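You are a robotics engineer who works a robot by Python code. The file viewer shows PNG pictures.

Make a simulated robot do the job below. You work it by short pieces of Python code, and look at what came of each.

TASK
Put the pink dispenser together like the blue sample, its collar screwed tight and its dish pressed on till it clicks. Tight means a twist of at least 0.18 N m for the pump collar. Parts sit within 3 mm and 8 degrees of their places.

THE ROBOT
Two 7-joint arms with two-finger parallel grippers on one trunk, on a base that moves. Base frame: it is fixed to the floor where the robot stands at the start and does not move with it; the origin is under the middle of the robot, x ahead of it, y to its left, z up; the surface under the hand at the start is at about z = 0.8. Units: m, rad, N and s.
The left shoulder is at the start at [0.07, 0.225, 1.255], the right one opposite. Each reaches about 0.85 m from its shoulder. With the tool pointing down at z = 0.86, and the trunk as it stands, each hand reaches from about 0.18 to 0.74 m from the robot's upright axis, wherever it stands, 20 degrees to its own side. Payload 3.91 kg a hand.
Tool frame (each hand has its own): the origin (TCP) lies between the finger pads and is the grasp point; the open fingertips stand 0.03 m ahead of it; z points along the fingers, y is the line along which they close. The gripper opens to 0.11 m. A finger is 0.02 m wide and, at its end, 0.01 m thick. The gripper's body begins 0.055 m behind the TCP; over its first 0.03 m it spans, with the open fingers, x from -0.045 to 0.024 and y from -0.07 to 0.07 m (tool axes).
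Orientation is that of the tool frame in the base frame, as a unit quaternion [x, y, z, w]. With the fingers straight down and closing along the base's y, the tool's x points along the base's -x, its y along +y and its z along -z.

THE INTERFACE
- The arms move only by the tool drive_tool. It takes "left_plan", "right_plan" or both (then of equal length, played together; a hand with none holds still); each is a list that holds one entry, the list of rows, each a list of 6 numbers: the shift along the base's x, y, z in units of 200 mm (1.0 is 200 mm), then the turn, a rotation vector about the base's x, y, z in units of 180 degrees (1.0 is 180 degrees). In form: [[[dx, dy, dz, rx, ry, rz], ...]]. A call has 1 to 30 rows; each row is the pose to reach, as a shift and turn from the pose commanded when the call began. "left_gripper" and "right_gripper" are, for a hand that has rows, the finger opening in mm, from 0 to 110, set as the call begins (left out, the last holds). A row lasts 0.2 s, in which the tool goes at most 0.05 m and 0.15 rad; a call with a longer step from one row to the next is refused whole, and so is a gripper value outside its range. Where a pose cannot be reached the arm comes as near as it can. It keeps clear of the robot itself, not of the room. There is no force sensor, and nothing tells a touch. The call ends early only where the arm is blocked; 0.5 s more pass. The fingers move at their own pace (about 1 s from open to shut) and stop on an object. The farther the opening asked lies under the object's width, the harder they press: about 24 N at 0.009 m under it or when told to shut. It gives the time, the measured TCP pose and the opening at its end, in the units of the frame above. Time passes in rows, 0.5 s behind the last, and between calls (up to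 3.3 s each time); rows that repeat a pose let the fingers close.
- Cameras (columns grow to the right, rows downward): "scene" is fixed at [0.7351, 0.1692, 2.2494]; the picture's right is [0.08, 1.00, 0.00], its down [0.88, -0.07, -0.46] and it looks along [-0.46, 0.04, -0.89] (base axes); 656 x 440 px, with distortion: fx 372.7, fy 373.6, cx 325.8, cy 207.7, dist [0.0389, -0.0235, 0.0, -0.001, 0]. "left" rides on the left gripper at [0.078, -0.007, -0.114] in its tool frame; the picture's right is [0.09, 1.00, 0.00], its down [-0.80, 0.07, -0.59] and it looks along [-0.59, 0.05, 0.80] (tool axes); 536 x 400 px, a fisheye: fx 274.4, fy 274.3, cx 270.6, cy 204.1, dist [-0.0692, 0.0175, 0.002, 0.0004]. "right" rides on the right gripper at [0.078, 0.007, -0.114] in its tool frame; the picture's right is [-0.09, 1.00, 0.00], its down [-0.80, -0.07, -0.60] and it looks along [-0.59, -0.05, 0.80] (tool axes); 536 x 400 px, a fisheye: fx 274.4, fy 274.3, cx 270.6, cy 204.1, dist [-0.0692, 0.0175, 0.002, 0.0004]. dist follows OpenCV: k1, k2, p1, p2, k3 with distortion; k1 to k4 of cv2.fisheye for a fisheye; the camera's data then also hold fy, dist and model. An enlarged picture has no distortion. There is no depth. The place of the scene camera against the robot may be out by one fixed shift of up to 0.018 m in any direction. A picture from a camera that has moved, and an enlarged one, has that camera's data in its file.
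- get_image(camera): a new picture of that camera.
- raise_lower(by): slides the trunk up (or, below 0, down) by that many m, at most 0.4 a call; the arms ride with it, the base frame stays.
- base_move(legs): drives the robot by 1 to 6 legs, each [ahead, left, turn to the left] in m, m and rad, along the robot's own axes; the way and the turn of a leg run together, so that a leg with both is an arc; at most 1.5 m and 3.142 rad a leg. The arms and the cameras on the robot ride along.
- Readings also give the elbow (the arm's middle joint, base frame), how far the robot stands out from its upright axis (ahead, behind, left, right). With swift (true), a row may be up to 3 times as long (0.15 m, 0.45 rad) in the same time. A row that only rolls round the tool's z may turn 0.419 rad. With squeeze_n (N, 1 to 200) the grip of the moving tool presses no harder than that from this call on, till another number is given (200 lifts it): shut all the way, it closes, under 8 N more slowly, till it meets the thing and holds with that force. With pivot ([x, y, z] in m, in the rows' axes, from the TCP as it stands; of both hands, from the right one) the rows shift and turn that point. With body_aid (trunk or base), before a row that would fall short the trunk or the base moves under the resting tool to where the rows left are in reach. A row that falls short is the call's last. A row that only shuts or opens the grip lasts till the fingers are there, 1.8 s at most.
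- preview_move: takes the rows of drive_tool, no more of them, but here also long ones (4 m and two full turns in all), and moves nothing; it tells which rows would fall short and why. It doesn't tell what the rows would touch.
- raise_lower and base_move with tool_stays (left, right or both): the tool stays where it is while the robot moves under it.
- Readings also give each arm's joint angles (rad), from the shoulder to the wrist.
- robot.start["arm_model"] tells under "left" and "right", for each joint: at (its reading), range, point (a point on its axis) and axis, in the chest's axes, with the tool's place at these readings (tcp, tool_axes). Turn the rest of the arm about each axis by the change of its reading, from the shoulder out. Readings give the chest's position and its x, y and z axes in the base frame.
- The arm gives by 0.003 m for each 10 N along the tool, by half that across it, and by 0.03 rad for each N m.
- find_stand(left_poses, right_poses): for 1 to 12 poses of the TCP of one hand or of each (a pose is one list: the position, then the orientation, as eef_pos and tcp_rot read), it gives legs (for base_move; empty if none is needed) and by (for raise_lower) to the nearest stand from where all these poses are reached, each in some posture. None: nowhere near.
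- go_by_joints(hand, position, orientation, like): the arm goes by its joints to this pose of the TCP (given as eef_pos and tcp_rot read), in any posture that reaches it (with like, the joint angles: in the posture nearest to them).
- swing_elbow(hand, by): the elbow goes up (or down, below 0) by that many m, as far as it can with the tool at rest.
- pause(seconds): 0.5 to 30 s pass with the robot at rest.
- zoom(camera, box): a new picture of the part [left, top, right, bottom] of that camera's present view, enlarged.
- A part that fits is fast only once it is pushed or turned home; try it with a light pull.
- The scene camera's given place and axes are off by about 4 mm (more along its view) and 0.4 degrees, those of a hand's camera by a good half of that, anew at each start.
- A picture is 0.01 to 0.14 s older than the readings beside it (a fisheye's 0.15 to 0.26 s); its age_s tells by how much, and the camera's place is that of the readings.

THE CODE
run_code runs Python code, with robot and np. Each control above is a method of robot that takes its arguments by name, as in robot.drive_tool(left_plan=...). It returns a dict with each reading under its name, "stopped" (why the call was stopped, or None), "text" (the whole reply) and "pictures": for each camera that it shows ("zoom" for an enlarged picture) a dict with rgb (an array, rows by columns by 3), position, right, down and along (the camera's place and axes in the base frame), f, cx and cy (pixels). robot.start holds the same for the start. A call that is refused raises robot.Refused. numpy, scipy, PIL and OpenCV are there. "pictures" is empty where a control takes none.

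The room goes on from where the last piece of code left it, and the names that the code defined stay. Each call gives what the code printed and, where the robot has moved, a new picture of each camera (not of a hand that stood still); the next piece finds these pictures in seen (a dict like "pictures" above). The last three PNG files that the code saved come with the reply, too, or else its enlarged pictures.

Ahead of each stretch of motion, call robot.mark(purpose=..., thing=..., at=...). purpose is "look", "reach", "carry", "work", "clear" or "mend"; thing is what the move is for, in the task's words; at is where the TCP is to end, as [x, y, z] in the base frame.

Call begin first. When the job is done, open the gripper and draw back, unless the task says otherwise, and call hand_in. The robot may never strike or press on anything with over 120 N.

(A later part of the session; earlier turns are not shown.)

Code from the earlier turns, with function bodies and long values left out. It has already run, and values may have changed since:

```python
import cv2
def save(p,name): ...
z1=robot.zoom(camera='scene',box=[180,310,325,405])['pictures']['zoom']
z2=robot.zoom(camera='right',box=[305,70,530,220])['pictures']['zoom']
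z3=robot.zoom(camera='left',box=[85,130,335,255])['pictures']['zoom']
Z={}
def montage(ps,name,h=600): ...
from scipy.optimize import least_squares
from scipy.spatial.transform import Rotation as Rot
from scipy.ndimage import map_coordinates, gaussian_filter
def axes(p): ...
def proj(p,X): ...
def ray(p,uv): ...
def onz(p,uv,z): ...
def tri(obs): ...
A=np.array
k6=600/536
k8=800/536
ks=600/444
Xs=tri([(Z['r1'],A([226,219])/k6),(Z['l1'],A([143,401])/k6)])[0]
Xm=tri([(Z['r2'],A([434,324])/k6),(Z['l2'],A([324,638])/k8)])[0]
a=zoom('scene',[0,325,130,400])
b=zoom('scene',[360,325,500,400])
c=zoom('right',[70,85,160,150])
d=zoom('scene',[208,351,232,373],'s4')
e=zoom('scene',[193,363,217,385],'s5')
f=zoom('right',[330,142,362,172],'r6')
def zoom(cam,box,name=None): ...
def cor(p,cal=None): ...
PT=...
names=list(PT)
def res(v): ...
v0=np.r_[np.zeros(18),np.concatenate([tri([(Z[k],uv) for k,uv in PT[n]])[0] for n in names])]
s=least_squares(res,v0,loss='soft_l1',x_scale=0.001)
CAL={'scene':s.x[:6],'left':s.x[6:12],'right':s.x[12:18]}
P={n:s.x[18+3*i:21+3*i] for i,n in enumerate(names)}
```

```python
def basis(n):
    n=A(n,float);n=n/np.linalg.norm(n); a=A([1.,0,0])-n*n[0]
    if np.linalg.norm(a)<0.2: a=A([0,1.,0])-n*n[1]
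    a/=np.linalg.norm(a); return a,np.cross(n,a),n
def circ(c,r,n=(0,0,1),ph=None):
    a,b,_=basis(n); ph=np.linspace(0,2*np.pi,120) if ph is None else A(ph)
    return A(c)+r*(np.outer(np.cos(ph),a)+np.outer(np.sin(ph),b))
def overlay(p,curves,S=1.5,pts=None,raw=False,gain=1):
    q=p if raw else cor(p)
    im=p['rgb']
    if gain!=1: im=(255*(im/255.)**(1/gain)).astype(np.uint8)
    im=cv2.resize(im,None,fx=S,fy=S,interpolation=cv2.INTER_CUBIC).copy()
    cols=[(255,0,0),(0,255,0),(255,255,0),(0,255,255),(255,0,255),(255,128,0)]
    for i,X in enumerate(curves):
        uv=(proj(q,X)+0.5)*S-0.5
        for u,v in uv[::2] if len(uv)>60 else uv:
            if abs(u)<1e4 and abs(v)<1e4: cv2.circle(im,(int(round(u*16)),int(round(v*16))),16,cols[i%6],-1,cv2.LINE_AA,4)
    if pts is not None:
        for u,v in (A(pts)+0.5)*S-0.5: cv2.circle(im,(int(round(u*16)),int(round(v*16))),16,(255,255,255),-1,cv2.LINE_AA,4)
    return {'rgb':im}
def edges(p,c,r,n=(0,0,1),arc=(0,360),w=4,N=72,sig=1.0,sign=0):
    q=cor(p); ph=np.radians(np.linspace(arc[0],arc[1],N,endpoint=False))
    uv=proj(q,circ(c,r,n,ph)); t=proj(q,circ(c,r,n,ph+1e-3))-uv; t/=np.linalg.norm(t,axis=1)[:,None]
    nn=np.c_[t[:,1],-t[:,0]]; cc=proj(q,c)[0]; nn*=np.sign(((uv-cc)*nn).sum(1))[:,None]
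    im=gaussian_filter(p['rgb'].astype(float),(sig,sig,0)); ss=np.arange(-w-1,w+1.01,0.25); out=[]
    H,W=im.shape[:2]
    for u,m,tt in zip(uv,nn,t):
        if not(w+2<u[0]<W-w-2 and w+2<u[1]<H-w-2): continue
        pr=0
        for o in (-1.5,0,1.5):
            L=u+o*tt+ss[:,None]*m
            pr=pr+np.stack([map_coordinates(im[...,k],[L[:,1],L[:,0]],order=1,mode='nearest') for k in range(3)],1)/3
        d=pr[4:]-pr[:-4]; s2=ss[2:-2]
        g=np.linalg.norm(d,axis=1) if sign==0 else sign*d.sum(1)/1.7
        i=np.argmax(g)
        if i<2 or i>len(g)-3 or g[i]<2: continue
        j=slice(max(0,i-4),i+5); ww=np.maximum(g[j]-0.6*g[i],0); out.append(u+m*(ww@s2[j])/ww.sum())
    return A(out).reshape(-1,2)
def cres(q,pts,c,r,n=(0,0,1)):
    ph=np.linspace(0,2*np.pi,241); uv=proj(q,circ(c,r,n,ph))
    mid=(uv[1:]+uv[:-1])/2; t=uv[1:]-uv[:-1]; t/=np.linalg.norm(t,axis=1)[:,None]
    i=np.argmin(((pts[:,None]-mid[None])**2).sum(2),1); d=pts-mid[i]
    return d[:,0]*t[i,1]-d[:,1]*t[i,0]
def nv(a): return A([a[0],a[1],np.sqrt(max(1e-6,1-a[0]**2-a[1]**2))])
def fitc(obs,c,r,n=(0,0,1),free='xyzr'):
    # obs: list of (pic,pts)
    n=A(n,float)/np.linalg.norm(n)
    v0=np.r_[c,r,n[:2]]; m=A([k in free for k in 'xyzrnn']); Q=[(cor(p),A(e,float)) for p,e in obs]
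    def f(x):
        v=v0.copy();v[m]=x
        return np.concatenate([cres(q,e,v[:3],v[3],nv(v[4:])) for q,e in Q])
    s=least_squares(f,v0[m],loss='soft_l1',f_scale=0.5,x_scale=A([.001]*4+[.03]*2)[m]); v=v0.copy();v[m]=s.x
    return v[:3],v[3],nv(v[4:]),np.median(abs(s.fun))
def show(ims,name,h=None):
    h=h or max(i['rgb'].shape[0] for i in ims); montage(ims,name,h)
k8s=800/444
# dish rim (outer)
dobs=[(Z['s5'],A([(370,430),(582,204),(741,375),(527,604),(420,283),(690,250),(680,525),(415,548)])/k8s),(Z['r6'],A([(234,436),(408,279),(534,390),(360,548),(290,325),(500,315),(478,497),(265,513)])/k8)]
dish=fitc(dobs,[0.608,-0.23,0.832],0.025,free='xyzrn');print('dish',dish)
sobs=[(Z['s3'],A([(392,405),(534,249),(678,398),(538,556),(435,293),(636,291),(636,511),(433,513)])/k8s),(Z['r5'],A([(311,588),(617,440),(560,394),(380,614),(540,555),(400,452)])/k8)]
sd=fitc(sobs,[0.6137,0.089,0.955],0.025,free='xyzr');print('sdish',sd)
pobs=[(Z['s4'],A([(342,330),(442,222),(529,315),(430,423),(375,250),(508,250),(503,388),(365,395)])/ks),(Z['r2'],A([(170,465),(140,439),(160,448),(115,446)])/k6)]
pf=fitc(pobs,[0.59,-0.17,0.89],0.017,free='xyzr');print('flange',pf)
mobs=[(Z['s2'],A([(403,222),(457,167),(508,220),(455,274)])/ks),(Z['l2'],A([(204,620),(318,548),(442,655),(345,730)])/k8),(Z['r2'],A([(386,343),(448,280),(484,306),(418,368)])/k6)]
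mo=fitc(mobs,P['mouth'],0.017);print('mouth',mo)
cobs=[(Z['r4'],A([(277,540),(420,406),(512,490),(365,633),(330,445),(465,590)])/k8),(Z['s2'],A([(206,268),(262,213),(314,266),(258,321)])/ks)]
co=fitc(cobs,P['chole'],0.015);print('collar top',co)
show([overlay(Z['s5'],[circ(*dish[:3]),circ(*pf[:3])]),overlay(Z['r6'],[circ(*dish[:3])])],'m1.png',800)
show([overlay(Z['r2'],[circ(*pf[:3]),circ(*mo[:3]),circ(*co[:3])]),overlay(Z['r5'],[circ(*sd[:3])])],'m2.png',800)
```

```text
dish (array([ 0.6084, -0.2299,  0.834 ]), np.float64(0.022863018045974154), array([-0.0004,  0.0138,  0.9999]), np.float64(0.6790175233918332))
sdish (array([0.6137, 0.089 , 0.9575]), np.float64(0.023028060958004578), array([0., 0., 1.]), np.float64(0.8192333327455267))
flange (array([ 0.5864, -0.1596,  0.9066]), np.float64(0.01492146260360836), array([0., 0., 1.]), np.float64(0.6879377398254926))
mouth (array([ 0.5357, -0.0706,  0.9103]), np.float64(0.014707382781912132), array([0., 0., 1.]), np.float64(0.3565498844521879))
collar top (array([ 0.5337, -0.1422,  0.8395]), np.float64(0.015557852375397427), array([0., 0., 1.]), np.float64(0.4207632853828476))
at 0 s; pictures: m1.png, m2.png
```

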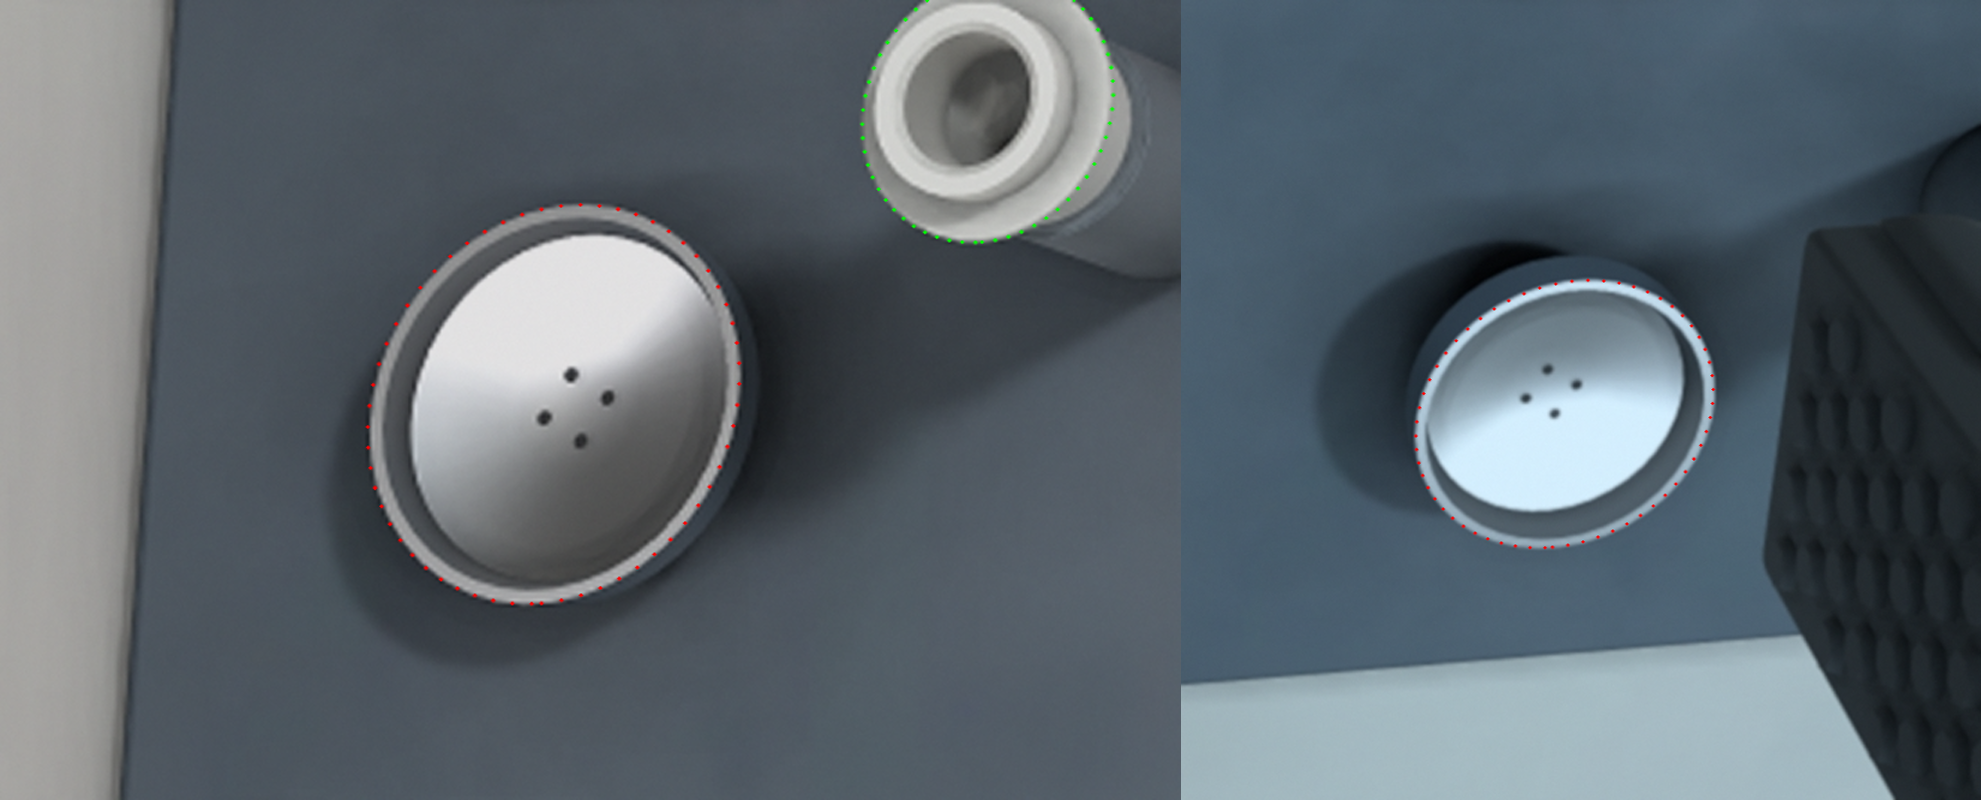

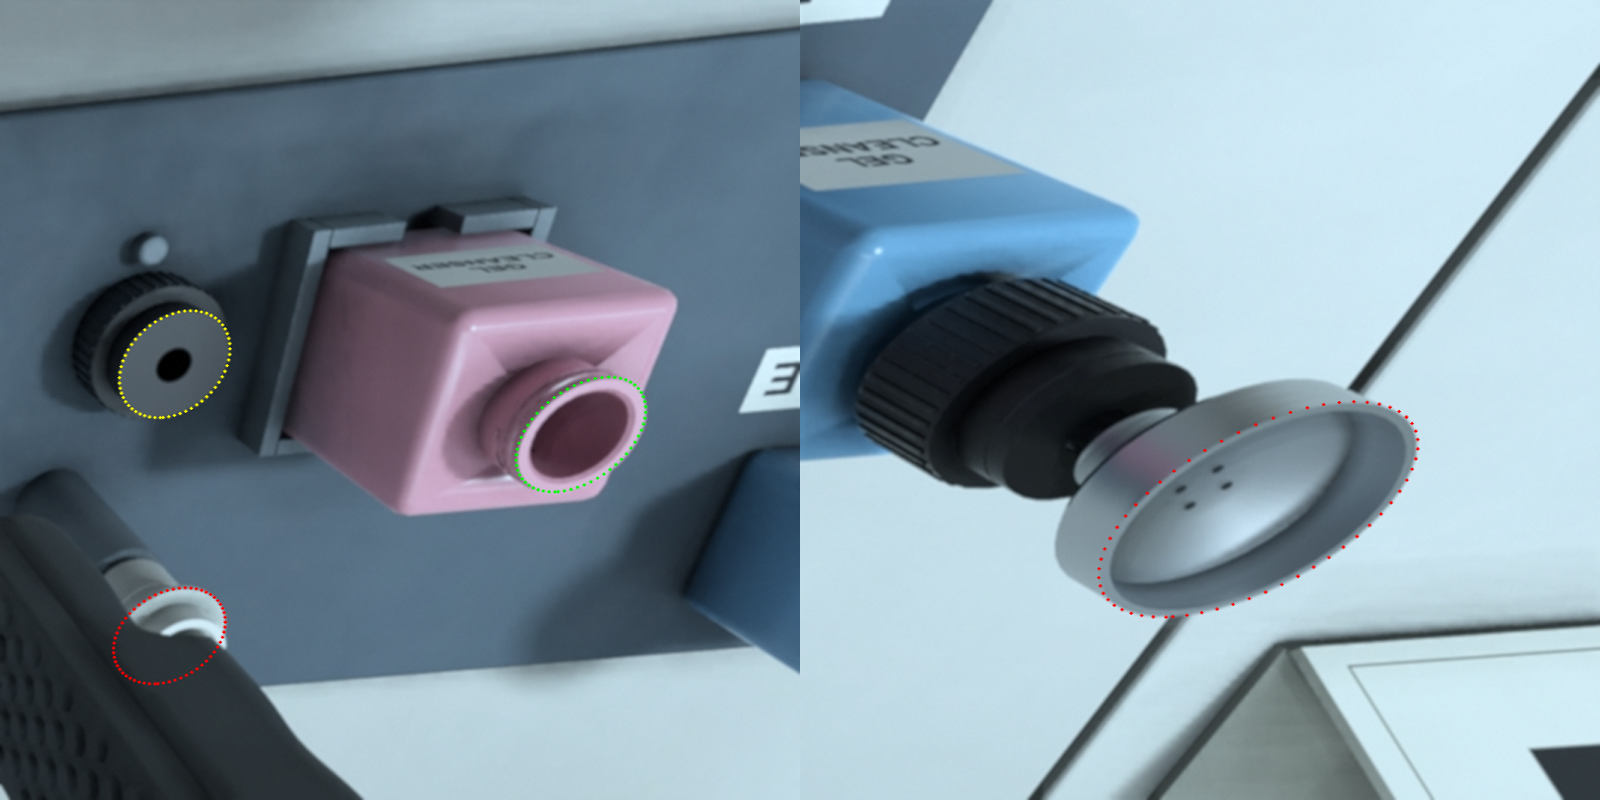

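```python
def zoomat(cam,X,half,name=None,ref=None):
    ref=ref or FULL[cam]; ref['cam']=cam
    u,v=proj(cor(ref),X)[0]; H,W=ref['rgb'].shape[:2]
    return zoom(cam,[max(0,u-half),max(0,v-half),min(W,u+half),min(H,v+half)],name)
FULL=dict(robot.start['pictures'])
for k in FULL: FULL[k]['cam']=k
zoomat('right',P['mouth'],18,'r0_mouth');zoomat('right',P['stem'],20,'r0_stem');zoomat('right',[0.586,-0.16,0.89],22,'r0_pump')
zoomat('right',[0.6137,0.089,0.915],20,'r0_sample')
zoomat('left',P['mouth'],22,'l0_mouth');zoomat('scene',P['mouth'],20,'s0_mouth')
ST=robot.start
CMD={h:[A(ST[h+'_eef_pos'],float),Rot.from_quat(ST[h+'_tcp_rot'])] for h in ('left','right')}
DOWN=Rot.from_quat([0,1,0,0])
def yawR(deg): return Rot.from_euler('z',deg,degrees=True)*DOWN
def meas(h='right',r=None):
    r=r or ST; return A(r[h+'_eef_pos'],float),Rot.from_quat(r[h+'_tcp_rot'])
def yaw_of(R):
    m=(R*DOWN.inv()).as_matrix(); return np.degrees(np.arctan2(m[1,0],m[0,0]))
def report(h='right'):
    p,R=meas(h); e=(R*CMD[h][1].inv()).as_rotvec()
    print(f"t={ST['t']} stop={ST['stopped']} pos={p} err_mm={(p-CMD[h][0])*1000} roterr={e} yaw={yaw_of(R):.2f} w={ST[h+'_width']} q={ST[h+'_joint angles']}")
def torows(poses,h):
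    p0,R0=CMD[h]; return [list(map(float,np.r_[(p-p0)/0.2,(R*R0.inv()).as_rotvec()/np.pi])) for p,R in poses]
def play(poses,grip=None,h='right',quiet=False,**kw):
    global ST
    a={h+'_plan':[torows(poses,h)]}
    if grip is not None: a[h+'_gripper']=grip
    ST=robot.drive_tool(**a,**kw); CMD[h]=[A(poses[-1][0],float),poses[-1][1]]
    for k,p in ST['pictures'].items(): p['cam']=k; FULL[k]=p
    if not quiet: report(h)
    return ST
def line(p1,R1=None,step=0.035,rstep=0.12,h='right',start=None,nmin=1):
    p0,R0=start or CMD[h]; R1=R0 if R1 is None else R1; p1=A(p1,float); rv=(R1*R0.inv()).as_rotvec()
    n=max(nmin,int(np.ceil(1.25*max(np.linalg.norm(p1-p0)/step,np.linalg.norm(rv)/rstep))))
    t=np.arange(1,n+1)/n; s=0.55*t+0.45*(3*t*t-2*t**3)
    return [(p0+(p1-p0)*k,Rot.from_rotvec(rv*k)*R0) for k in s]
def look(*cams):
    for c in cams:
        p=robot.get_image(camera=c)['pictures'][c]; p['cam']=c; FULL[c]=p
poses=line([0.5864,-0.1596,0.99],yawR(0))
print(robot.preview_move(right_plan=[torows(poses,'right')])['text'])
robot.mark(purpose='reach',thing='pump body',at=[0.5864,-0.1596,0.938])
play(poses,grip=50)
print(ST['text'])
```

```text
right hand would fall short: row 7, 8, 9, 10 (row 7: joint 1, 2 at its end (1 is at the shoulder); short by 0.006 m and 0.0 rad; another posture of the arm reaches the last pose; with body_aid the robot looks for a place from which the rows are in reach)
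t=2.6 stop=None pos=[ 0.5489 -0.2122  1.0332] err_mm=[-37.5 -52.6  43.2] roterr=[-0.    -0.002 -0.   ] yaw=0.00 w=0.05 q=[-1.157, 2.55, 1.065, 1.497, -1.326, 0.354, 2.435]
t: 2.6
left_eef_pos: [0.3736, 0.0421, 1.0898]
left_tcp_rot: [-0.001, 1.0, 0.001, -0.001]
left_width: 0.11
left_joint angles: [2.297, 0.36, -1.962, 2.093, -1.131, 0.527, -2.998]
left_elbow: [0.29, 0.3152, 1.444]
right_eef_pos: [0.5489, -0.2122, 1.0332]
right_tcp_rot: [0.0, 1.0, 0.0, 0.001]
right_width: 0.05
right_joint angles: [-1.157, 2.55, 1.065, 1.497, -1.326, 0.354, 2.435]
right_elbow: [0.3099, -0.3773, 1.3524]
right hand out of reach, approached as far as the arm can: row 7 (row 7: joint 1, 2 at its end (1 is at the shoulder); short by 0.006 m and 0.0 rad)
right joints allow a turn about the tool's z of: [0.524, -5.411]
trunk travel left (down, up): [-0.75, 0.19]
robot x, y, heading: [0.0013, -0.0035, -0.003]
stands out: [0.601, 0.265, 0.381, 0.459]
chest position: [0.0055, -0.0009, 1.2573]
chest axes: [[1.0, 0.0, -0.0041], [0.0, 1.0, 0.0006], [0.0041, -0.0006, 1.0]]
at 3 s; pictures: scene, right, 025_zoom.png, 026_zoom.png, 027_zoom.png
```

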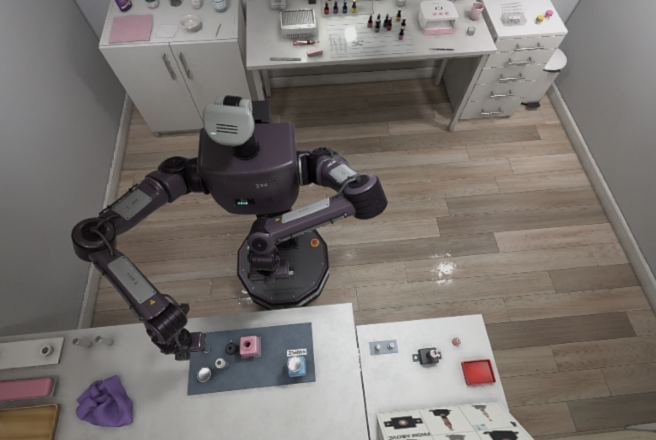

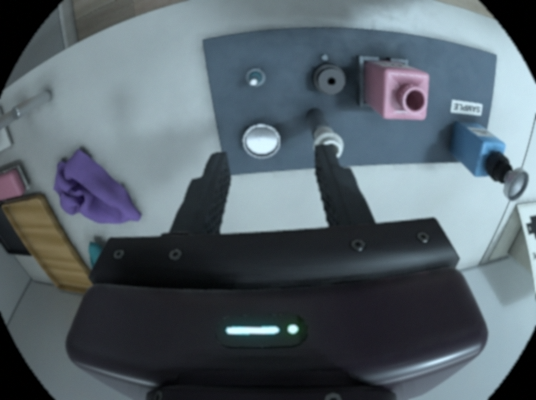

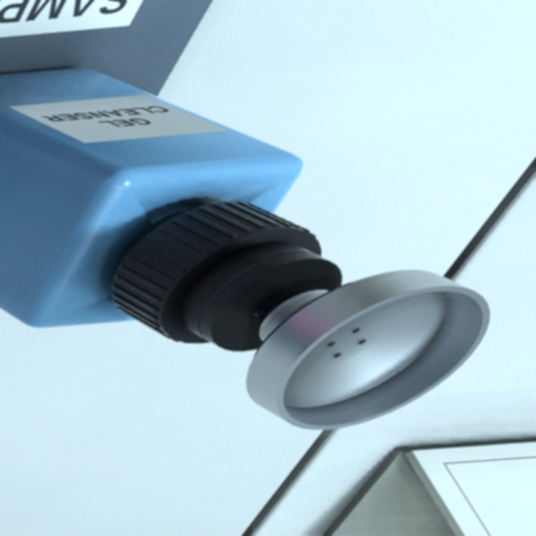

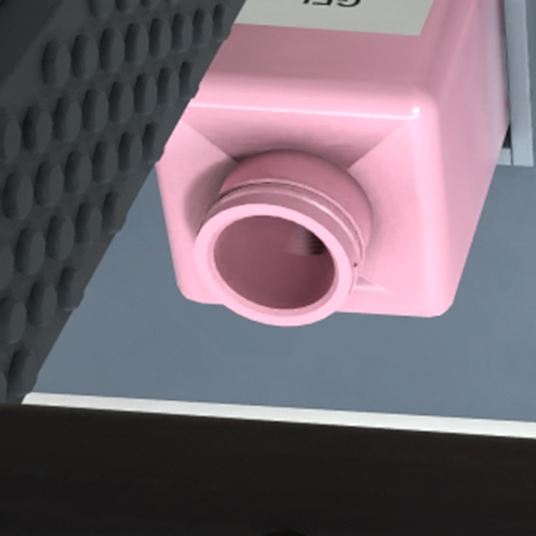

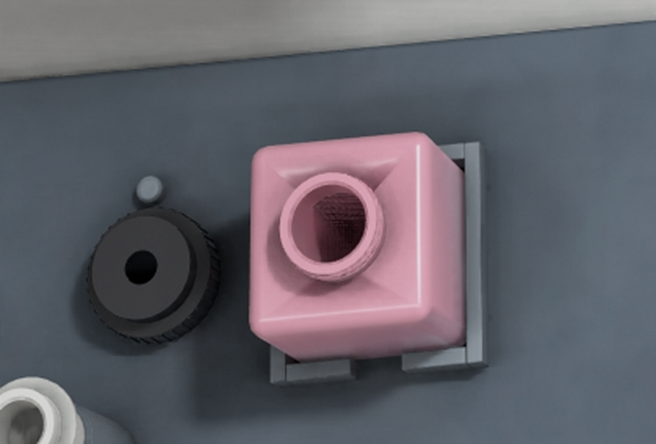

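```python
CMD['right']=list(meas('right'))
look('left')
for n,X,hf in [('mouth',P['mouth'],25),('stem',[0.527,-0.2296,0.835],22),('pump',[0.586,-0.16,0.89],30),('sample',[0.6137,0.089,0.925],26),('collar',[0.528,-0.1422,0.83],26),('dish',[0.6084,-0.23,0.83],25)]:
    zoomat('right',X,hf,'r1_'+n)
Z['r1_full']=FULL['right']
show([Z['r1_mouth'],Z['r1_stem'],Z['r1_pump']],'m1.png',650);show([Z['r1_sample'],Z['r1_collar'],Z['r1_dish']],'m2.png',650)
AM=robot.start['arm_model']
def fk(h,q,chest=None,full=False):
    m=AM[h]; R=np.eye(3); t=np.zeros(3); pts=[];ax=[]
    for i in range(7):
        a=A(m['axis'][i]);a=a/np.linalg.norm(a);p=A(m['point'][i])
        pts.append(R@p+t);ax.append(R@a)
        Ri=Rot.from_rotvec(a*(q[i]-m['at'][i])).as_matrix(); t=R@(p-Ri@p)+t; R=R@Ri
    cp=A(ST['chest position']) if chest is None else A(chest); C=A(ST['chest axes']).T
    pos=cp+C@(R@A(m['tcp'])+t); Rt=Rot.from_matrix(C@R@A(m['tool_axes']).T)
    return (pos,Rt,cp+A(pts)@C.T) if full else (pos,Rt)
print(fk('right',ST['right_joint angles'])[0],ST['right_eef_pos'])
def ik(h,p,R,q0,chest=None,wc=0.002):
    rg=A(AM[h]['range']); mid=rg.mean(1); hw=(rg[:,1]-rg[:,0])/2
    def f(q):
        a,b=fk(h,q,chest); return np.r_[(a-p)*10,(b*R.inv()).as_rotvec(),wc*((q-mid)/hw)[:6]**3*3]
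    s=least_squares(f,np.clip(q0,rg[:,0]+1e-3,rg[:,1]-1e-3),bounds=(rg[:,0],rg[:,1]),max_nfev=80)
    return s.x,np.linalg.norm(s.fun[:6]),np.min(np.minimum(s.x-rg[:,0],rg[:,1]-s.x)[:6])
rng=np.random.default_rng(0); rg=A(AM['right']['range'])
sols=[]
for i in range(30):
    q,e,mg=ik('right',A([0.5864,-0.1596,0.97]),yawR(0),rng.uniform(rg[:,0],rg[:,1]))
    if e<2e-3 and not any(np.abs(q-s).max()<0.25 for s in sols): sols.append(q); print(q,round(mg,2),fk('right',q,full=True)[2][3])
```

```text
[ 0.5457 -0.2117  1.036 ] [0.5489, -0.2122, 1.0332]
[ 1.8407  0.3389 -2.1671  1.2348 -1.1692  0.4025  2.4721] 0.3 [ 0.3519 -0.3085  1.3237]
at 3 s; pictures: m1.png, m2.png
```

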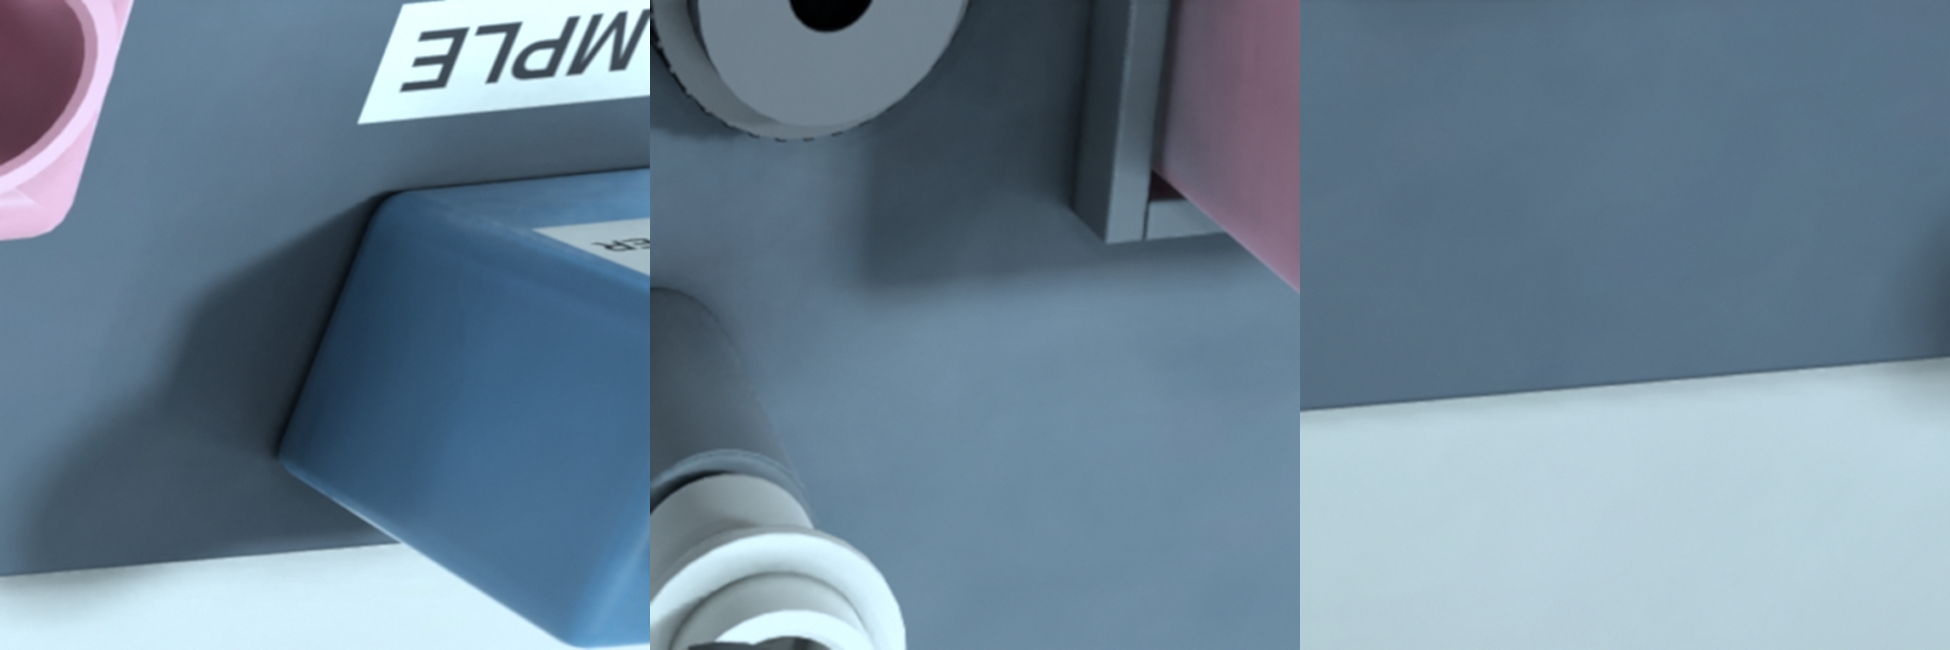

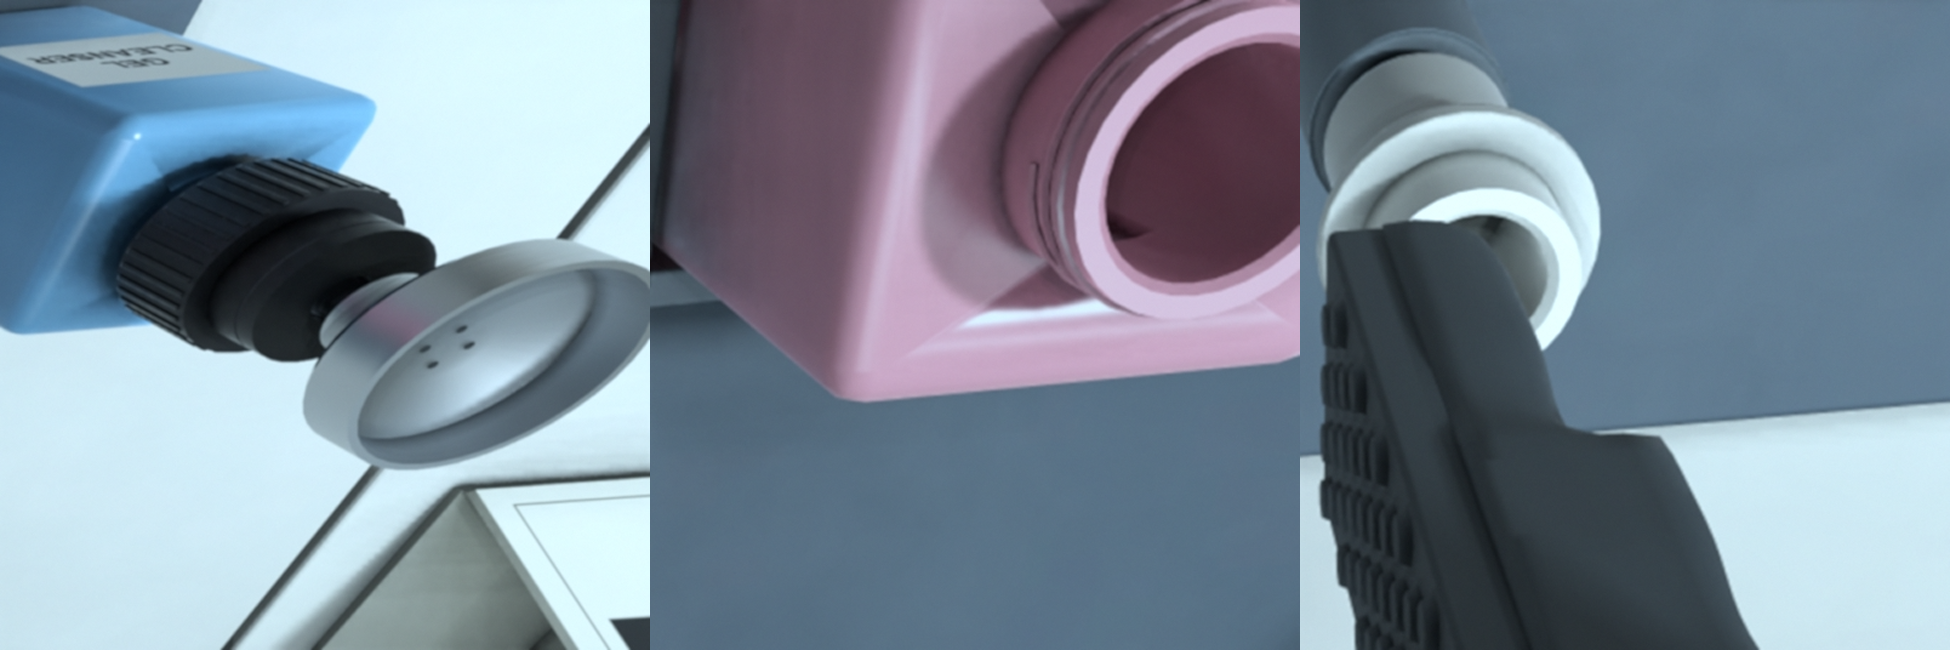

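```python
look('right','scene')
for n,X,hf in [('mouth',P['mouth'],25),('stem',[0.527,-0.2296,0.835],22),('pump',[0.586,-0.16,0.89],30),('sample',[0.6137,0.089,0.925],28),('collar',[0.528,-0.1422,0.83],26),('dish',[0.6084,-0.23,0.83],25)]:
    zoomat('right',X,hf,'r1_'+n)
Z['r1_full']=FULL['right']
show([Z['r1_mouth'],Z['r1_stem'],Z['r1_pump']],'m1.png',650);show([Z['r1_sample'],Z['r1_collar'],Z['r1_dish']],'m2.png',650)
qB=sols[0]
for n,p in [('pump',[0.5864,-0.1596,0.938]),('pumpup',[0.5864,-0.1596,1.06]),('mouthup',[0.5357,-0.0706,1.06]),('mouth',[0.5357,-0.0706,0.93]),('stem',[0.527,-0.2296,0.865]),('collar',[0.5337,-0.1422,0.845]),('dish',[0.6084,-0.23,0.85])]:
    q,e,mg=ik('right',A(p),yawR(0),qB); print(n,q,round(e,4),round(mg,2),fk('right',q,full=True)[2][3])
qe,_,_=ik('right',A([0.5864,-0.1596,1.03]),yawR(0),qB); q0=A(ST['right_joint angles'])
for t in np.linspace(0,1,11):
    p,R,pts=fk('right',q0+(qe-q0)*t,full=True); print(round(t,1),p,R.as_matrix()[:,2],pts[3])
```

```text
pump [ 1.7511  0.3402 -2.1275  1.1936 -1.1628  0.3364  2.4461] 0.0 0.3 [ 0.3566 -0.3085  1.299 ]
pumpup [ 2.076   0.3028 -2.2715  1.2837 -1.1896  0.6085  2.498 ] 0.0 0.28 [ 0.3317 -0.2992  1.3871]
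mouthup [ 2.1172  0.2091 -2.1867  1.4668 -1.1375  0.5794  2.7888] 0.0 0.33 [ 0.3305 -0.2707  1.402 ]
mouth [ 1.7614  0.2292 -2.0984  1.3658 -1.1295  0.2771  2.7199] 0.0 0.34 [ 0.3635 -0.2758  1.3038]
stem [ 1.5604  0.6459 -1.995   1.4147 -1.1429  0.0569  2.3536] 0.0 0.32 [ 0.3213 -0.3905  1.2469]
collar [ 1.5069  0.4092 -1.9904  1.3007 -1.1248  0.0584  2.4878] 0.0 0.34 [ 0.3523 -0.3271  1.2315]
dish [ 1.4702  0.3711 -1.9876  0.8602 -1.1575  0.2155  2.125 ] 0.0 0.31 [ 0.3548 -0.3162  1.2208]
0.0 [ 0.5457 -0.2117  1.036 ] [ 0.0062 -0.     -1.    ] [ 0.3118 -0.3771  1.3528]
0.1 [ 0.547  -0.3841  1.0932] [ 0.0997 -0.087  -0.9912] [ 0.2416 -0.4333  1.3903]
0.2 [ 0.4943 -0.5113  1.1087] [ 0.1428 -0.0578 -0.9881] [ 0.1668 -0.4786  1.3863]
0.3 [ 0.4359 -0.5692  1.0672] [ 0.177   0.0789 -0.9811] [ 0.1098 -0.5096  1.3446]
0.4 [ 0.4118 -0.5517  0.9936] [ 0.2031  0.2825 -0.9375] [ 0.0879 -0.5237  1.2809]
0.5 [ 0.4295 -0.4717  0.929 ] [ 0.1854  0.4914 -0.851 ] [ 0.1072 -0.5202  1.2177]
0.6 [ 0.4676 -0.3575  0.9007] [ 0.095   0.6392 -0.7632] [ 0.1606 -0.4998  1.1771]
0.7 [ 0.5001 -0.2443  0.9075] [-0.046   0.6728 -0.7384] [ 0.231  -0.4648  1.1739]
0.8 [ 0.5208 -0.1637  0.9321] [-0.1591  0.5663 -0.8087] [ 0.2962 -0.4181  1.2115]
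0.9 [ 0.5446 -0.135   0.9669] [-0.155   0.3284 -0.9318] [ 0.3365 -0.3634  1.2814]
1.0 [ 0.5864 -0.1596  1.03  ] [ 0.  0. -1.] [ 0.3394 -0.3039  1.3671]
at 3 s; pictures: m1.png, m2.png
```

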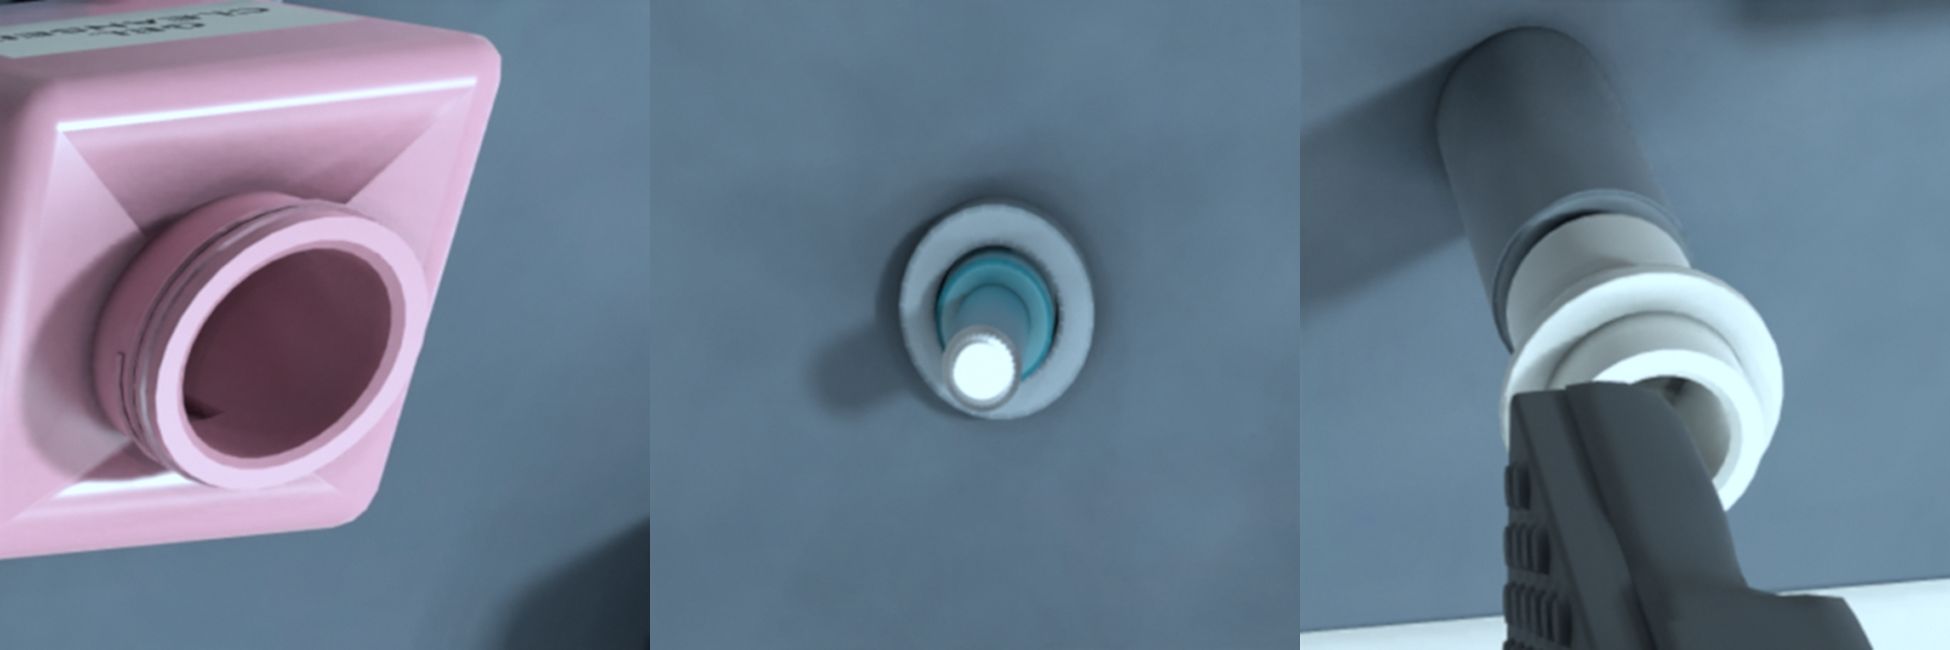

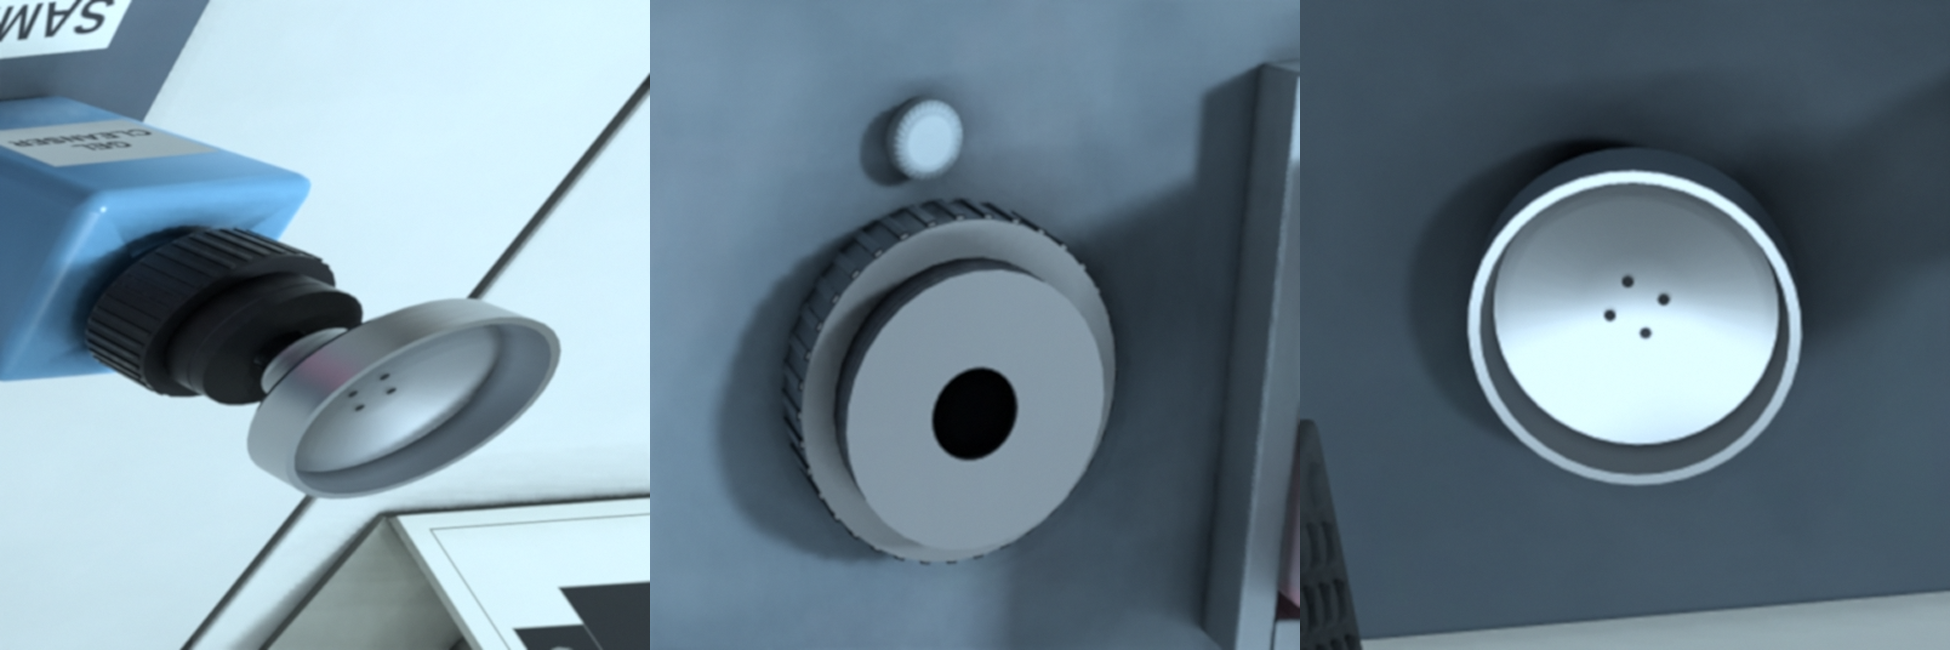

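```python
robot.mark(purpose='reach',thing='pump body',at=[0.5864,-0.1596,0.938])
try:
    ST=robot.go_by_joints(hand='right',position=[0.5864,-0.1596,1.03],orientation=[0,1,0,0],like=list(map(float,qe)))
    print(ST['text']); CMD['right']=[A([0.5864,-0.1596,1.03]),yawR(0)]; report()
except robot.Refused as e: print('refused',e)
```

```text
t: 9.9
left_eef_pos: [0.3739, 0.0425, 1.0897]
left_tcp_rot: [-0.001, 1.0, 0.001, -0.001]
left_width: 0.11
left_joint angles: [2.304, 0.363, -1.958, 2.091, -1.134, 0.536, -2.998]
left_elbow: [0.287, 0.3132, 1.442]
right_eef_pos: [0.5852, -0.1593, 1.0296]
right_tcp_rot: [0.0, 1.0, 0.002, 0.0]
right_width: 0.05
right_joint angles: [1.984, 0.353, -2.164, 1.29, -1.244, 0.49, 2.478]
right_elbow: [0.3364, -0.3135, 1.3595]
trunk travel left (down, up): [-0.75, 0.19]
robot x, y, heading: [0.0013, -0.0035, -0.003]
stands out: [0.638, 0.265, 0.382, 0.394]
chest position: [0.0058, -0.0006, 1.2537]
chest axes: [[1.0, 0.0, -0.0045], [0.0, 1.0, 0.0003], [0.0045, -0.0003, 1.0]]
t=9.9 stop=None pos=[ 0.5852 -0.1593  1.0296] err_mm=[-1.2  0.3 -0.4] roterr=[0.004 0.    0.   ] yaw=0.00 w=0.05 q=[1.984, 0.353, -2.164, 1.29, -1.244, 0.49, 2.478]
at 10 s; pictures: scene, right
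```

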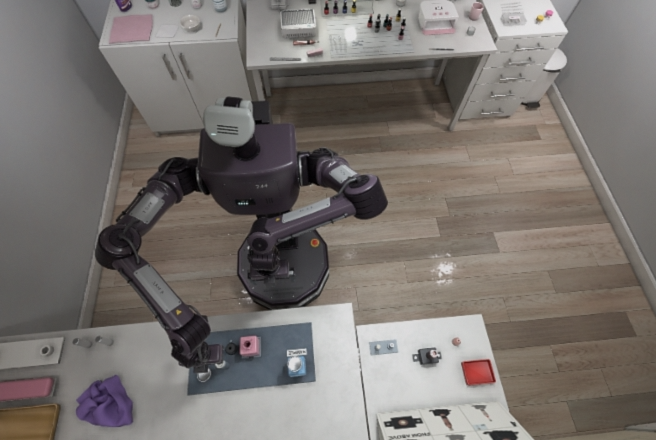

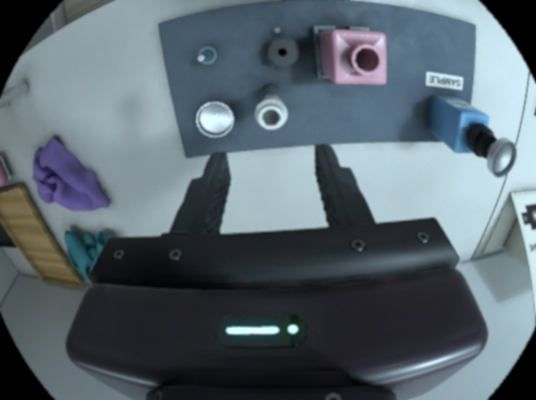

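```python
look('right','scene')
for n,X,hf in [('mouth',P['mouth'],25),('stem',[0.527,-0.2296,0.835],20),('pump',[0.586,-0.16,0.90],24),('sample',[0.6137,0.089,0.925],30),('collar',[0.528,-0.1422,0.83],24),('dish',[0.6084,-0.23,0.83],25)]:
    zoomat('right',X,hf,'r2_'+n)
Z['r2_full']=FULL['right']; POSE={'r0':meas('right',robot.start),'r2':meas()}
zoom('right',[195,120,355,240],'r2_fing')
show([Z['r2_mouth'],Z['r2_stem'],Z['r2_pump']],'m1.png',650);show([Z['r2_sample'],Z['r2_collar'],Z['r2_dish']],'m2.png',650);show([overlay(Z['r2_pump'],[],gain=1.6),overlay(Z['r2_fing'],[],gain=1.6)],'m3.png',900)
```

```text
at 10 s; pictures: m1.png, m2.png, m3.png
```

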